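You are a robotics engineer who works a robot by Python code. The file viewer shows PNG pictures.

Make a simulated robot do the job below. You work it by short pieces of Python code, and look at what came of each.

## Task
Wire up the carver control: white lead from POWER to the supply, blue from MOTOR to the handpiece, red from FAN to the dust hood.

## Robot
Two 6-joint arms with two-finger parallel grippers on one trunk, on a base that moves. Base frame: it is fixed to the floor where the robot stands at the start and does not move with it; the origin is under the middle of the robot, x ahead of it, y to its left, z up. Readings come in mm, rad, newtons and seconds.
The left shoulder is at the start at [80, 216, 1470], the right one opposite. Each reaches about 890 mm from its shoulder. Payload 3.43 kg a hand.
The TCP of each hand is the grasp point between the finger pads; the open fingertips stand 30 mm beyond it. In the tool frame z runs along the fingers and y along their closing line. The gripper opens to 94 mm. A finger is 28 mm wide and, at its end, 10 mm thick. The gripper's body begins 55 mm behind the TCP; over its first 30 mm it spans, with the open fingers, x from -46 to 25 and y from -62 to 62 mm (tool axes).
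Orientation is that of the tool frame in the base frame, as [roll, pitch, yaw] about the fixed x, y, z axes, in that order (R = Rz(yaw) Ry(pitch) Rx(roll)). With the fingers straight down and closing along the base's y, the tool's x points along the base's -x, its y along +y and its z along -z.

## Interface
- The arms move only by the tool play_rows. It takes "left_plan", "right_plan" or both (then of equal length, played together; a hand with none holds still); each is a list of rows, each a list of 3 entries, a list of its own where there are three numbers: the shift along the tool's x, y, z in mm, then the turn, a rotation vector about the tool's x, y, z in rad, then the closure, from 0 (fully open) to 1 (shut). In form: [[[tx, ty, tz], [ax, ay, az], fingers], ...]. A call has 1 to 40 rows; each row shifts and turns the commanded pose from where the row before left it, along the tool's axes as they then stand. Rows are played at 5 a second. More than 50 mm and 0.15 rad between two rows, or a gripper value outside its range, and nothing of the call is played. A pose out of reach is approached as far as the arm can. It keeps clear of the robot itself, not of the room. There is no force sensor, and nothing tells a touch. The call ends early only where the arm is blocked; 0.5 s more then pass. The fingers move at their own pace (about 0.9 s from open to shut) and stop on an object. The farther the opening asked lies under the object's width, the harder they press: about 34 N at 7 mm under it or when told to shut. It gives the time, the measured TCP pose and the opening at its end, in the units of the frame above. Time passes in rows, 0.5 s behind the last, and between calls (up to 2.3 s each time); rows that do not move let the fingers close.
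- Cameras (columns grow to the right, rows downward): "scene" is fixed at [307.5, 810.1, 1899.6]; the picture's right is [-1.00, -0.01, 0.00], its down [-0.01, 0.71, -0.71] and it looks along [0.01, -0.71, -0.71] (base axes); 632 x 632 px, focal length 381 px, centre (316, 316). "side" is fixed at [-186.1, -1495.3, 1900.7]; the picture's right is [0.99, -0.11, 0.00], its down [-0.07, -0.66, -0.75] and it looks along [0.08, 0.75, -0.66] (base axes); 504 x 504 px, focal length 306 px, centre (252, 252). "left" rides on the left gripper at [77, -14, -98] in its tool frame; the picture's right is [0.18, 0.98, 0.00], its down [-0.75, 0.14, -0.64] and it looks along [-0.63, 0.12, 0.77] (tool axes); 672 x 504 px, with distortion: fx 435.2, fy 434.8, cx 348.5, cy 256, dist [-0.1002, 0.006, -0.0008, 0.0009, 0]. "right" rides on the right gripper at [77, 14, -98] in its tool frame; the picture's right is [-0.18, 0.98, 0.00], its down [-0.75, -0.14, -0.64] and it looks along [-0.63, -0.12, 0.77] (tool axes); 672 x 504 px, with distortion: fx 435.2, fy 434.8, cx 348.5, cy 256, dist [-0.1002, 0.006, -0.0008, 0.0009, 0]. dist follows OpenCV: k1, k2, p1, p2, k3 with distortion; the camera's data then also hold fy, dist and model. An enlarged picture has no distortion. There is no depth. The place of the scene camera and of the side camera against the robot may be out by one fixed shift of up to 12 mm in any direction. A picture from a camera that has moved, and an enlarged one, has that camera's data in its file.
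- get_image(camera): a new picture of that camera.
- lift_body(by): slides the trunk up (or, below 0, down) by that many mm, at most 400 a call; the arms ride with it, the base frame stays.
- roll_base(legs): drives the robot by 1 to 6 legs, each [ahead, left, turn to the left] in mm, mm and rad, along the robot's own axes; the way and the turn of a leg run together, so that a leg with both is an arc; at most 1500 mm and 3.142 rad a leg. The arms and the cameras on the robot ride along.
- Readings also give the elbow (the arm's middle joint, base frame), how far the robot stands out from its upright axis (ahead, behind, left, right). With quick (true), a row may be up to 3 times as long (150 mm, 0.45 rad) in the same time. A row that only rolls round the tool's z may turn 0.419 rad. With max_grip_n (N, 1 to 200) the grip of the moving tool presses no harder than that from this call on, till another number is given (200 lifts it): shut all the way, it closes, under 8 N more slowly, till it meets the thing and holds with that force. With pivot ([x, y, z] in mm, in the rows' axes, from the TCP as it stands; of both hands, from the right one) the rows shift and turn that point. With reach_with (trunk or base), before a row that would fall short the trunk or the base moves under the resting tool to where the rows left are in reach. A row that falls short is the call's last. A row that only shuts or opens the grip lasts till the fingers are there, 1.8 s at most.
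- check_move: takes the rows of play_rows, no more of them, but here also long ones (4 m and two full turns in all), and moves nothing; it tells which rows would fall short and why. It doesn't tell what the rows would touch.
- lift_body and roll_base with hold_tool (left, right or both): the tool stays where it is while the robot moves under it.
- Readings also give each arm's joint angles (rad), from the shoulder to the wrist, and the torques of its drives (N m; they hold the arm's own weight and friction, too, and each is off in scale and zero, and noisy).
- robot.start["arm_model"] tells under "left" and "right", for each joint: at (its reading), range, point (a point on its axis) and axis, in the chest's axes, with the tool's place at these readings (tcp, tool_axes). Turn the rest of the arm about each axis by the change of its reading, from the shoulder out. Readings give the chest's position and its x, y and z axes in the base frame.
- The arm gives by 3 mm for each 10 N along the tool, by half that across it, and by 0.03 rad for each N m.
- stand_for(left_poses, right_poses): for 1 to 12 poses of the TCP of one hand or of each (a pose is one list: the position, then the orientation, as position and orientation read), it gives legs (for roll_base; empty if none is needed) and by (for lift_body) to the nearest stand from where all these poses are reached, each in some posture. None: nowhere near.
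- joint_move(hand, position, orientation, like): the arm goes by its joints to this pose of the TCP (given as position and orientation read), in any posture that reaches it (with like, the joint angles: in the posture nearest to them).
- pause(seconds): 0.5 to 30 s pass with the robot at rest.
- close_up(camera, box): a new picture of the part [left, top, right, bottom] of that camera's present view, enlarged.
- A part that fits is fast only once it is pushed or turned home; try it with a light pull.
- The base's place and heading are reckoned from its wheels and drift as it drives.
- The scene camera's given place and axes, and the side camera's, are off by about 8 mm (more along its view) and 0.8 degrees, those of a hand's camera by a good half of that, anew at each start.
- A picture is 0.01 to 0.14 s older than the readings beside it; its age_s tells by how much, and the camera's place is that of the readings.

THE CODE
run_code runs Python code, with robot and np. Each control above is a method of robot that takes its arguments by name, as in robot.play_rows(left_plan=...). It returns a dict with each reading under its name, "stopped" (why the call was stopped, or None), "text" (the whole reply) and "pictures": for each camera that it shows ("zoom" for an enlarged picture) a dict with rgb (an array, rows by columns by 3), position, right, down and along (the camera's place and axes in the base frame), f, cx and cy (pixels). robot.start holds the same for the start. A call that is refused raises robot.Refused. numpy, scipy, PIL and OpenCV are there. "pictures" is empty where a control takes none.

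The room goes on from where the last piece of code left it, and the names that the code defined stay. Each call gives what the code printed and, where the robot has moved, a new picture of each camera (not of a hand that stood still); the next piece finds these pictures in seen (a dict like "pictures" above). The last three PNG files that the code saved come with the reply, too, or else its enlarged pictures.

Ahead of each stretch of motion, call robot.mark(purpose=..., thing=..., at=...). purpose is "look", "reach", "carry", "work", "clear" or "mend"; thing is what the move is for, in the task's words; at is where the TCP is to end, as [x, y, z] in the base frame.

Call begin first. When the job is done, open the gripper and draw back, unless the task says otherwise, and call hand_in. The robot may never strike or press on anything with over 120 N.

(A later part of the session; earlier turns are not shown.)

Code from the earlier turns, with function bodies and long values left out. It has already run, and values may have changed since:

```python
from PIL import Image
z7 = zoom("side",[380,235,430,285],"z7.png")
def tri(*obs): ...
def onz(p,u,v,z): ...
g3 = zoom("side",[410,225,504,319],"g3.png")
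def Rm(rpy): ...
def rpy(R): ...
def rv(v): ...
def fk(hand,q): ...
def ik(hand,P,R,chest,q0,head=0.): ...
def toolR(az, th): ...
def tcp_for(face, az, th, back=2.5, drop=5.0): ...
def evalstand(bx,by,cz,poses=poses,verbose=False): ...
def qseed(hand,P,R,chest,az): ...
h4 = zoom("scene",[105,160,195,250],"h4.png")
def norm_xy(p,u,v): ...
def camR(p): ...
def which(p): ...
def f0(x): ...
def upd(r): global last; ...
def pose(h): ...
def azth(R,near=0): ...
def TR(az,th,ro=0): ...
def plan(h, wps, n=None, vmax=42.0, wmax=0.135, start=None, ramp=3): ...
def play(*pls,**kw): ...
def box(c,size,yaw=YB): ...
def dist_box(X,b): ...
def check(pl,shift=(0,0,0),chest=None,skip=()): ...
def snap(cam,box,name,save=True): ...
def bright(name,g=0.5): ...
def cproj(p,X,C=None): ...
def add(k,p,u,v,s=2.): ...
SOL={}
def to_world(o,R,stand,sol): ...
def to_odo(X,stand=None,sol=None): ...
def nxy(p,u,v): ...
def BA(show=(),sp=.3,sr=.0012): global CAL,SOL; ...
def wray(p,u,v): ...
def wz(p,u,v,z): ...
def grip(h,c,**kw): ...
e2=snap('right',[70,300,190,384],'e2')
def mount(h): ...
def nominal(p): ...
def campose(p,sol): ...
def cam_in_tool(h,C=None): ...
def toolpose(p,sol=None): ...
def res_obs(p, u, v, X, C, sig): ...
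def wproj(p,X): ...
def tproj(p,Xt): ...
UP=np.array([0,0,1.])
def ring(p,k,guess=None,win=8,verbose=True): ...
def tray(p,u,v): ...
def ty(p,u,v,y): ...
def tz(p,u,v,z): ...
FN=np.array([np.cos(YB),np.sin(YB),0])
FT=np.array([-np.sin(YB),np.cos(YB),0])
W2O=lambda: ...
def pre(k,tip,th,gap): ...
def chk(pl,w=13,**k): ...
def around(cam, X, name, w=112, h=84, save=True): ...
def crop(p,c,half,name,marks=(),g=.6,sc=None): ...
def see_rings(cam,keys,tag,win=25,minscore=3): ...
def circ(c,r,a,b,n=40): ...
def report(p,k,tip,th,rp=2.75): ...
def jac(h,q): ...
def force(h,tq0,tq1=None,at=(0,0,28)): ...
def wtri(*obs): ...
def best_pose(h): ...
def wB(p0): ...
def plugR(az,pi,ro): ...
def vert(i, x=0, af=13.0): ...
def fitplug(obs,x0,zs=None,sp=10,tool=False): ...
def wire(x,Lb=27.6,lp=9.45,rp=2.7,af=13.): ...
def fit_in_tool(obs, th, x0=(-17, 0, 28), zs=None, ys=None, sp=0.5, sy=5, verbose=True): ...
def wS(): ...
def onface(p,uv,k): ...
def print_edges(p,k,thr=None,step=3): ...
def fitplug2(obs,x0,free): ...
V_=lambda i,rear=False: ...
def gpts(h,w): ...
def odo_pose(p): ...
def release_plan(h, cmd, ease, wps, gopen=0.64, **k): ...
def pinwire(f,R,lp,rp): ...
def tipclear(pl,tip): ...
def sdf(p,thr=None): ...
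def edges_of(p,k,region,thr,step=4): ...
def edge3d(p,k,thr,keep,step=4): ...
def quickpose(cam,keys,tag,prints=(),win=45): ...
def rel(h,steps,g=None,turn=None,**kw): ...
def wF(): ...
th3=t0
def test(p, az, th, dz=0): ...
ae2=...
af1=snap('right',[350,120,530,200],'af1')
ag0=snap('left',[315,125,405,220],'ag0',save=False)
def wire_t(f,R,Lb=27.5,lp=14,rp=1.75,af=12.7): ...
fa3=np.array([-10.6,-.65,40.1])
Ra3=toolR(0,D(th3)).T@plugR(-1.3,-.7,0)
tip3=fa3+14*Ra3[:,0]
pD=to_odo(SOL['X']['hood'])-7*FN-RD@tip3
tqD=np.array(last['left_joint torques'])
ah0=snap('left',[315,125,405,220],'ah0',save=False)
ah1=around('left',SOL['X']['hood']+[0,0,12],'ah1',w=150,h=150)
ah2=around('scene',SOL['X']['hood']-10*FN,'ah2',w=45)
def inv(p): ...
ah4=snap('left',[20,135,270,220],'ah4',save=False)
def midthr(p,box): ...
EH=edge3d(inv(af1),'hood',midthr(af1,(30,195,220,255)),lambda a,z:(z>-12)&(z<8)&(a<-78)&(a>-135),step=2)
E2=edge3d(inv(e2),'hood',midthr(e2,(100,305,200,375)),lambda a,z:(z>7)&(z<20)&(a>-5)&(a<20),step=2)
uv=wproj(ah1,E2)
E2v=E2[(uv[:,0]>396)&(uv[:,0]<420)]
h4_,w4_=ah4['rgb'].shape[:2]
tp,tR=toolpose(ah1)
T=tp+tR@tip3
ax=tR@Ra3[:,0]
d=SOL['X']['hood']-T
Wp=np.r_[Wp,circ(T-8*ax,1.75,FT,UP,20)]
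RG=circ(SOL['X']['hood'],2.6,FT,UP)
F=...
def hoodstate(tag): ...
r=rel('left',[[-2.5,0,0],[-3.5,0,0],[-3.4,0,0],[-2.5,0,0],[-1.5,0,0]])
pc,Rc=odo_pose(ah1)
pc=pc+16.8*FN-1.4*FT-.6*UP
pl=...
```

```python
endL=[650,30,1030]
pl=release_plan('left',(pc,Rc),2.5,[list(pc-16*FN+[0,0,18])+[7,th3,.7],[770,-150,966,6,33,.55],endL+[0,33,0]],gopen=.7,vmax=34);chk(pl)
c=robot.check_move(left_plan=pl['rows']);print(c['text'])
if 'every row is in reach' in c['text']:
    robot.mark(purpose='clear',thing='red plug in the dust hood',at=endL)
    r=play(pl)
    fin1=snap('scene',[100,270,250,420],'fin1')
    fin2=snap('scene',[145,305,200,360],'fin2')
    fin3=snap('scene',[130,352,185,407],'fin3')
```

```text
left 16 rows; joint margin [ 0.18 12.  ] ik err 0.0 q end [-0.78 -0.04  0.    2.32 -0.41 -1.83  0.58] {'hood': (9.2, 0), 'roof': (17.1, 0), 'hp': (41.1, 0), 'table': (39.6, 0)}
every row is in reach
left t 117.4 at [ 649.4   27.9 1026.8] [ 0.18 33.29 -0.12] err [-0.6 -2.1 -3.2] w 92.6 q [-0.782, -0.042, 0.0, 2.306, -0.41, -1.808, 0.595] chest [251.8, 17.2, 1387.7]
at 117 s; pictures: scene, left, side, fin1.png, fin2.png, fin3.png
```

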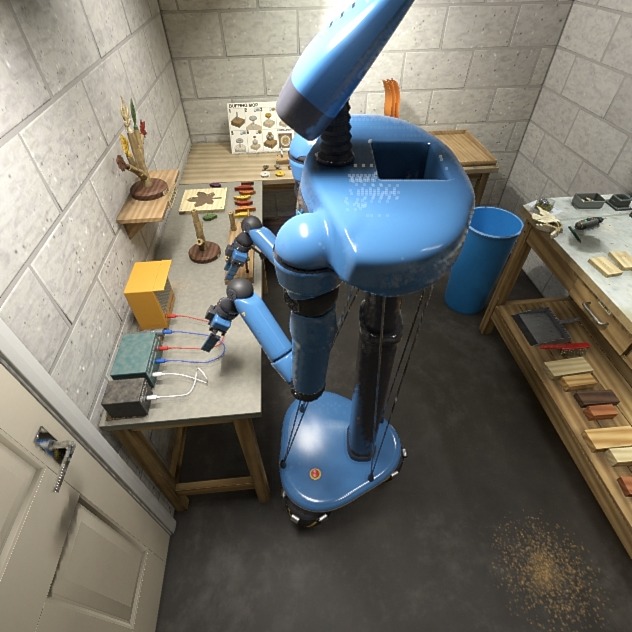

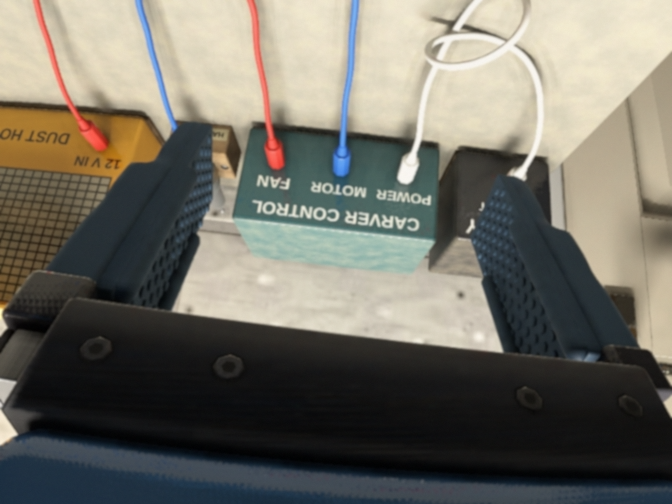

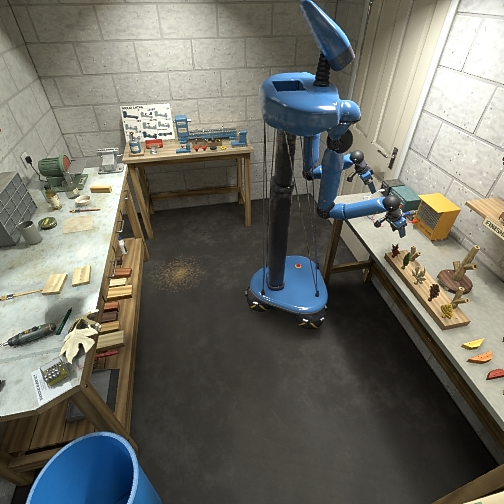

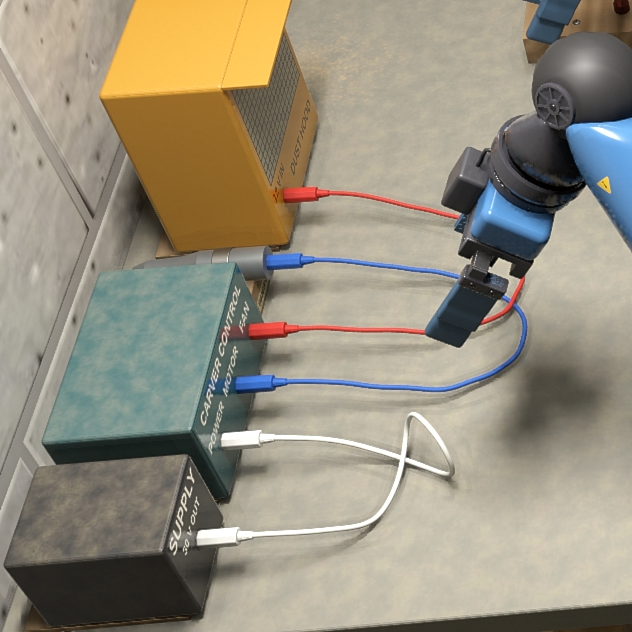

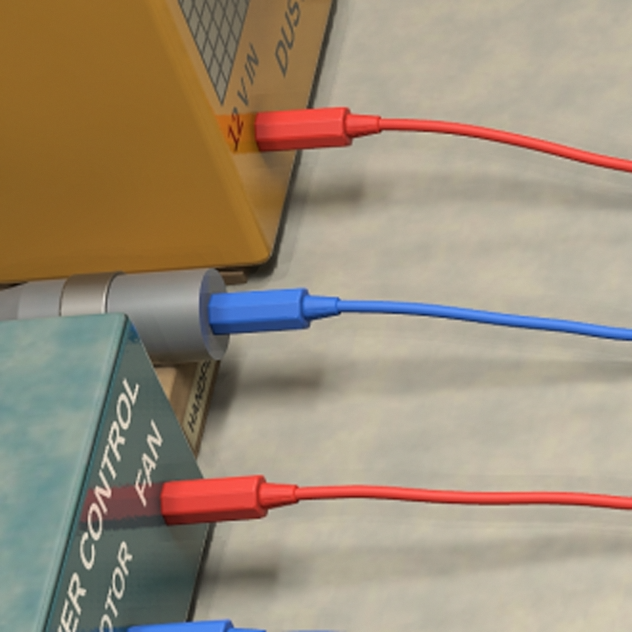

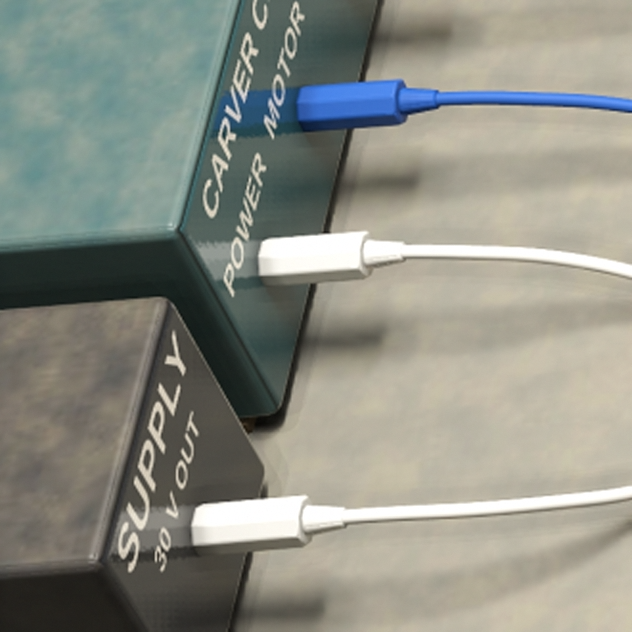

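```python
for k,p,uv in [('hood',fin2,(380,124)),('hand',fin2,(338,305)),('fan',fin2,(297,493)),('motor',fin3,(438,98)),('power',fin3,(404,250)),('supply',fin3,(345,516))]:
    s=np.linspace(30,46,161);e=np.linalg.norm(wproj(p,SOL['X'][k]-np.outer(s,FN))-uv,axis=1);print(k,'stands out',s[e.argmin()].round(1),'mm; off',e.min().round(1),'px')
sA=snap('scene',[105,160,195,250],'sA',save=False);sB=snap('side',[410,225,504,319],'sB',save=False)
Image.fromarray(np.concatenate([h4['rgb'],sA['rgb']],1)).save('o1.png')
Image.fromarray(np.concatenate([g3['rgb'],sB['rgb']],1)).save('o2.png')
sC=snap('side',[380,235,430,285],'sC',save=False);Image.fromarray(np.concatenate([z7['rgb'],sC['rgb']],1)).save('o3.png')
```

```text
hood stands out 37.9 mm; off 1.5 px
hand stands out 37.3 mm; off 0.7 px
fan stands out 37.6 mm; off 0.2 px
motor stands out 37.9 mm; off 0.1 px
power stands out 38.0 mm; off 1.9 px
supply stands out 38.1 mm; off 3.9 px
at 117 s; pictures: o1.png, o2.png, o3.png
```

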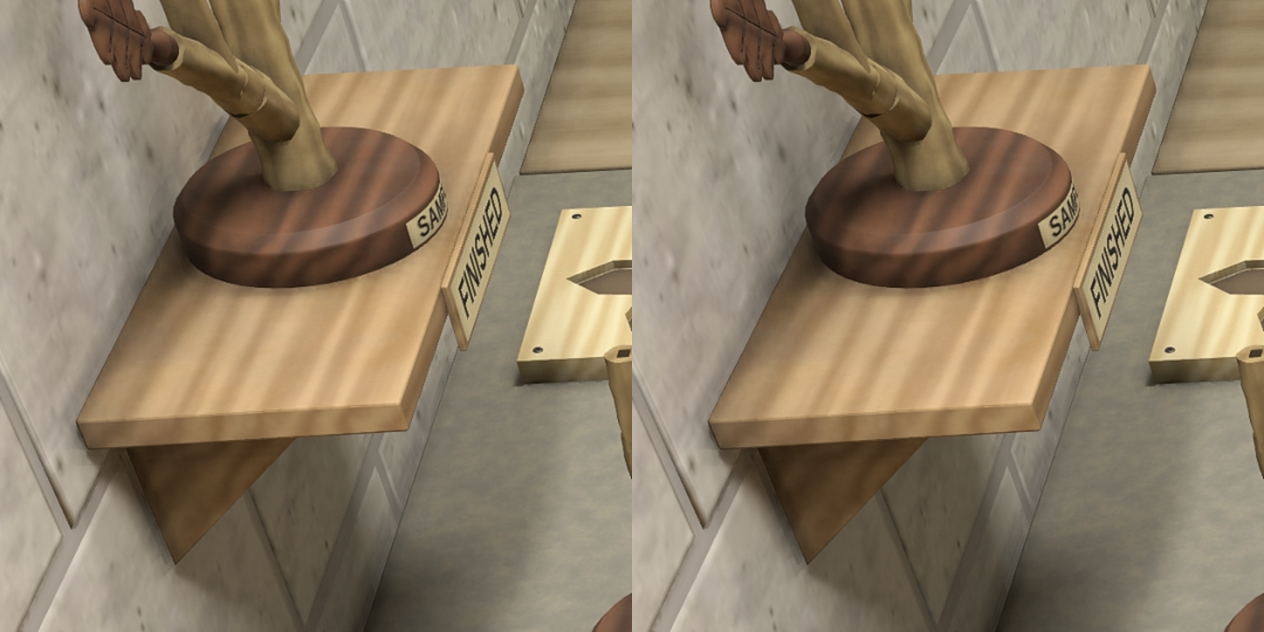

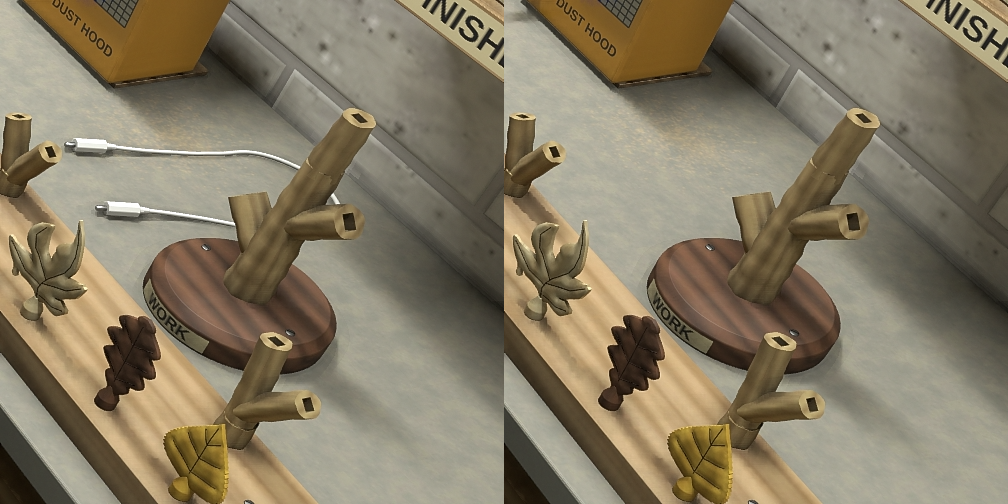

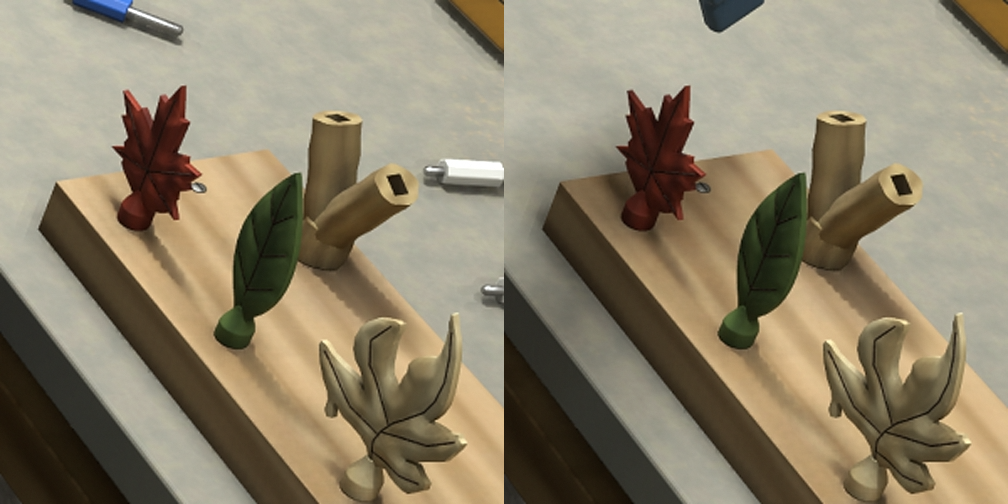

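Request:
hand_in()

```text
Handed in.
```

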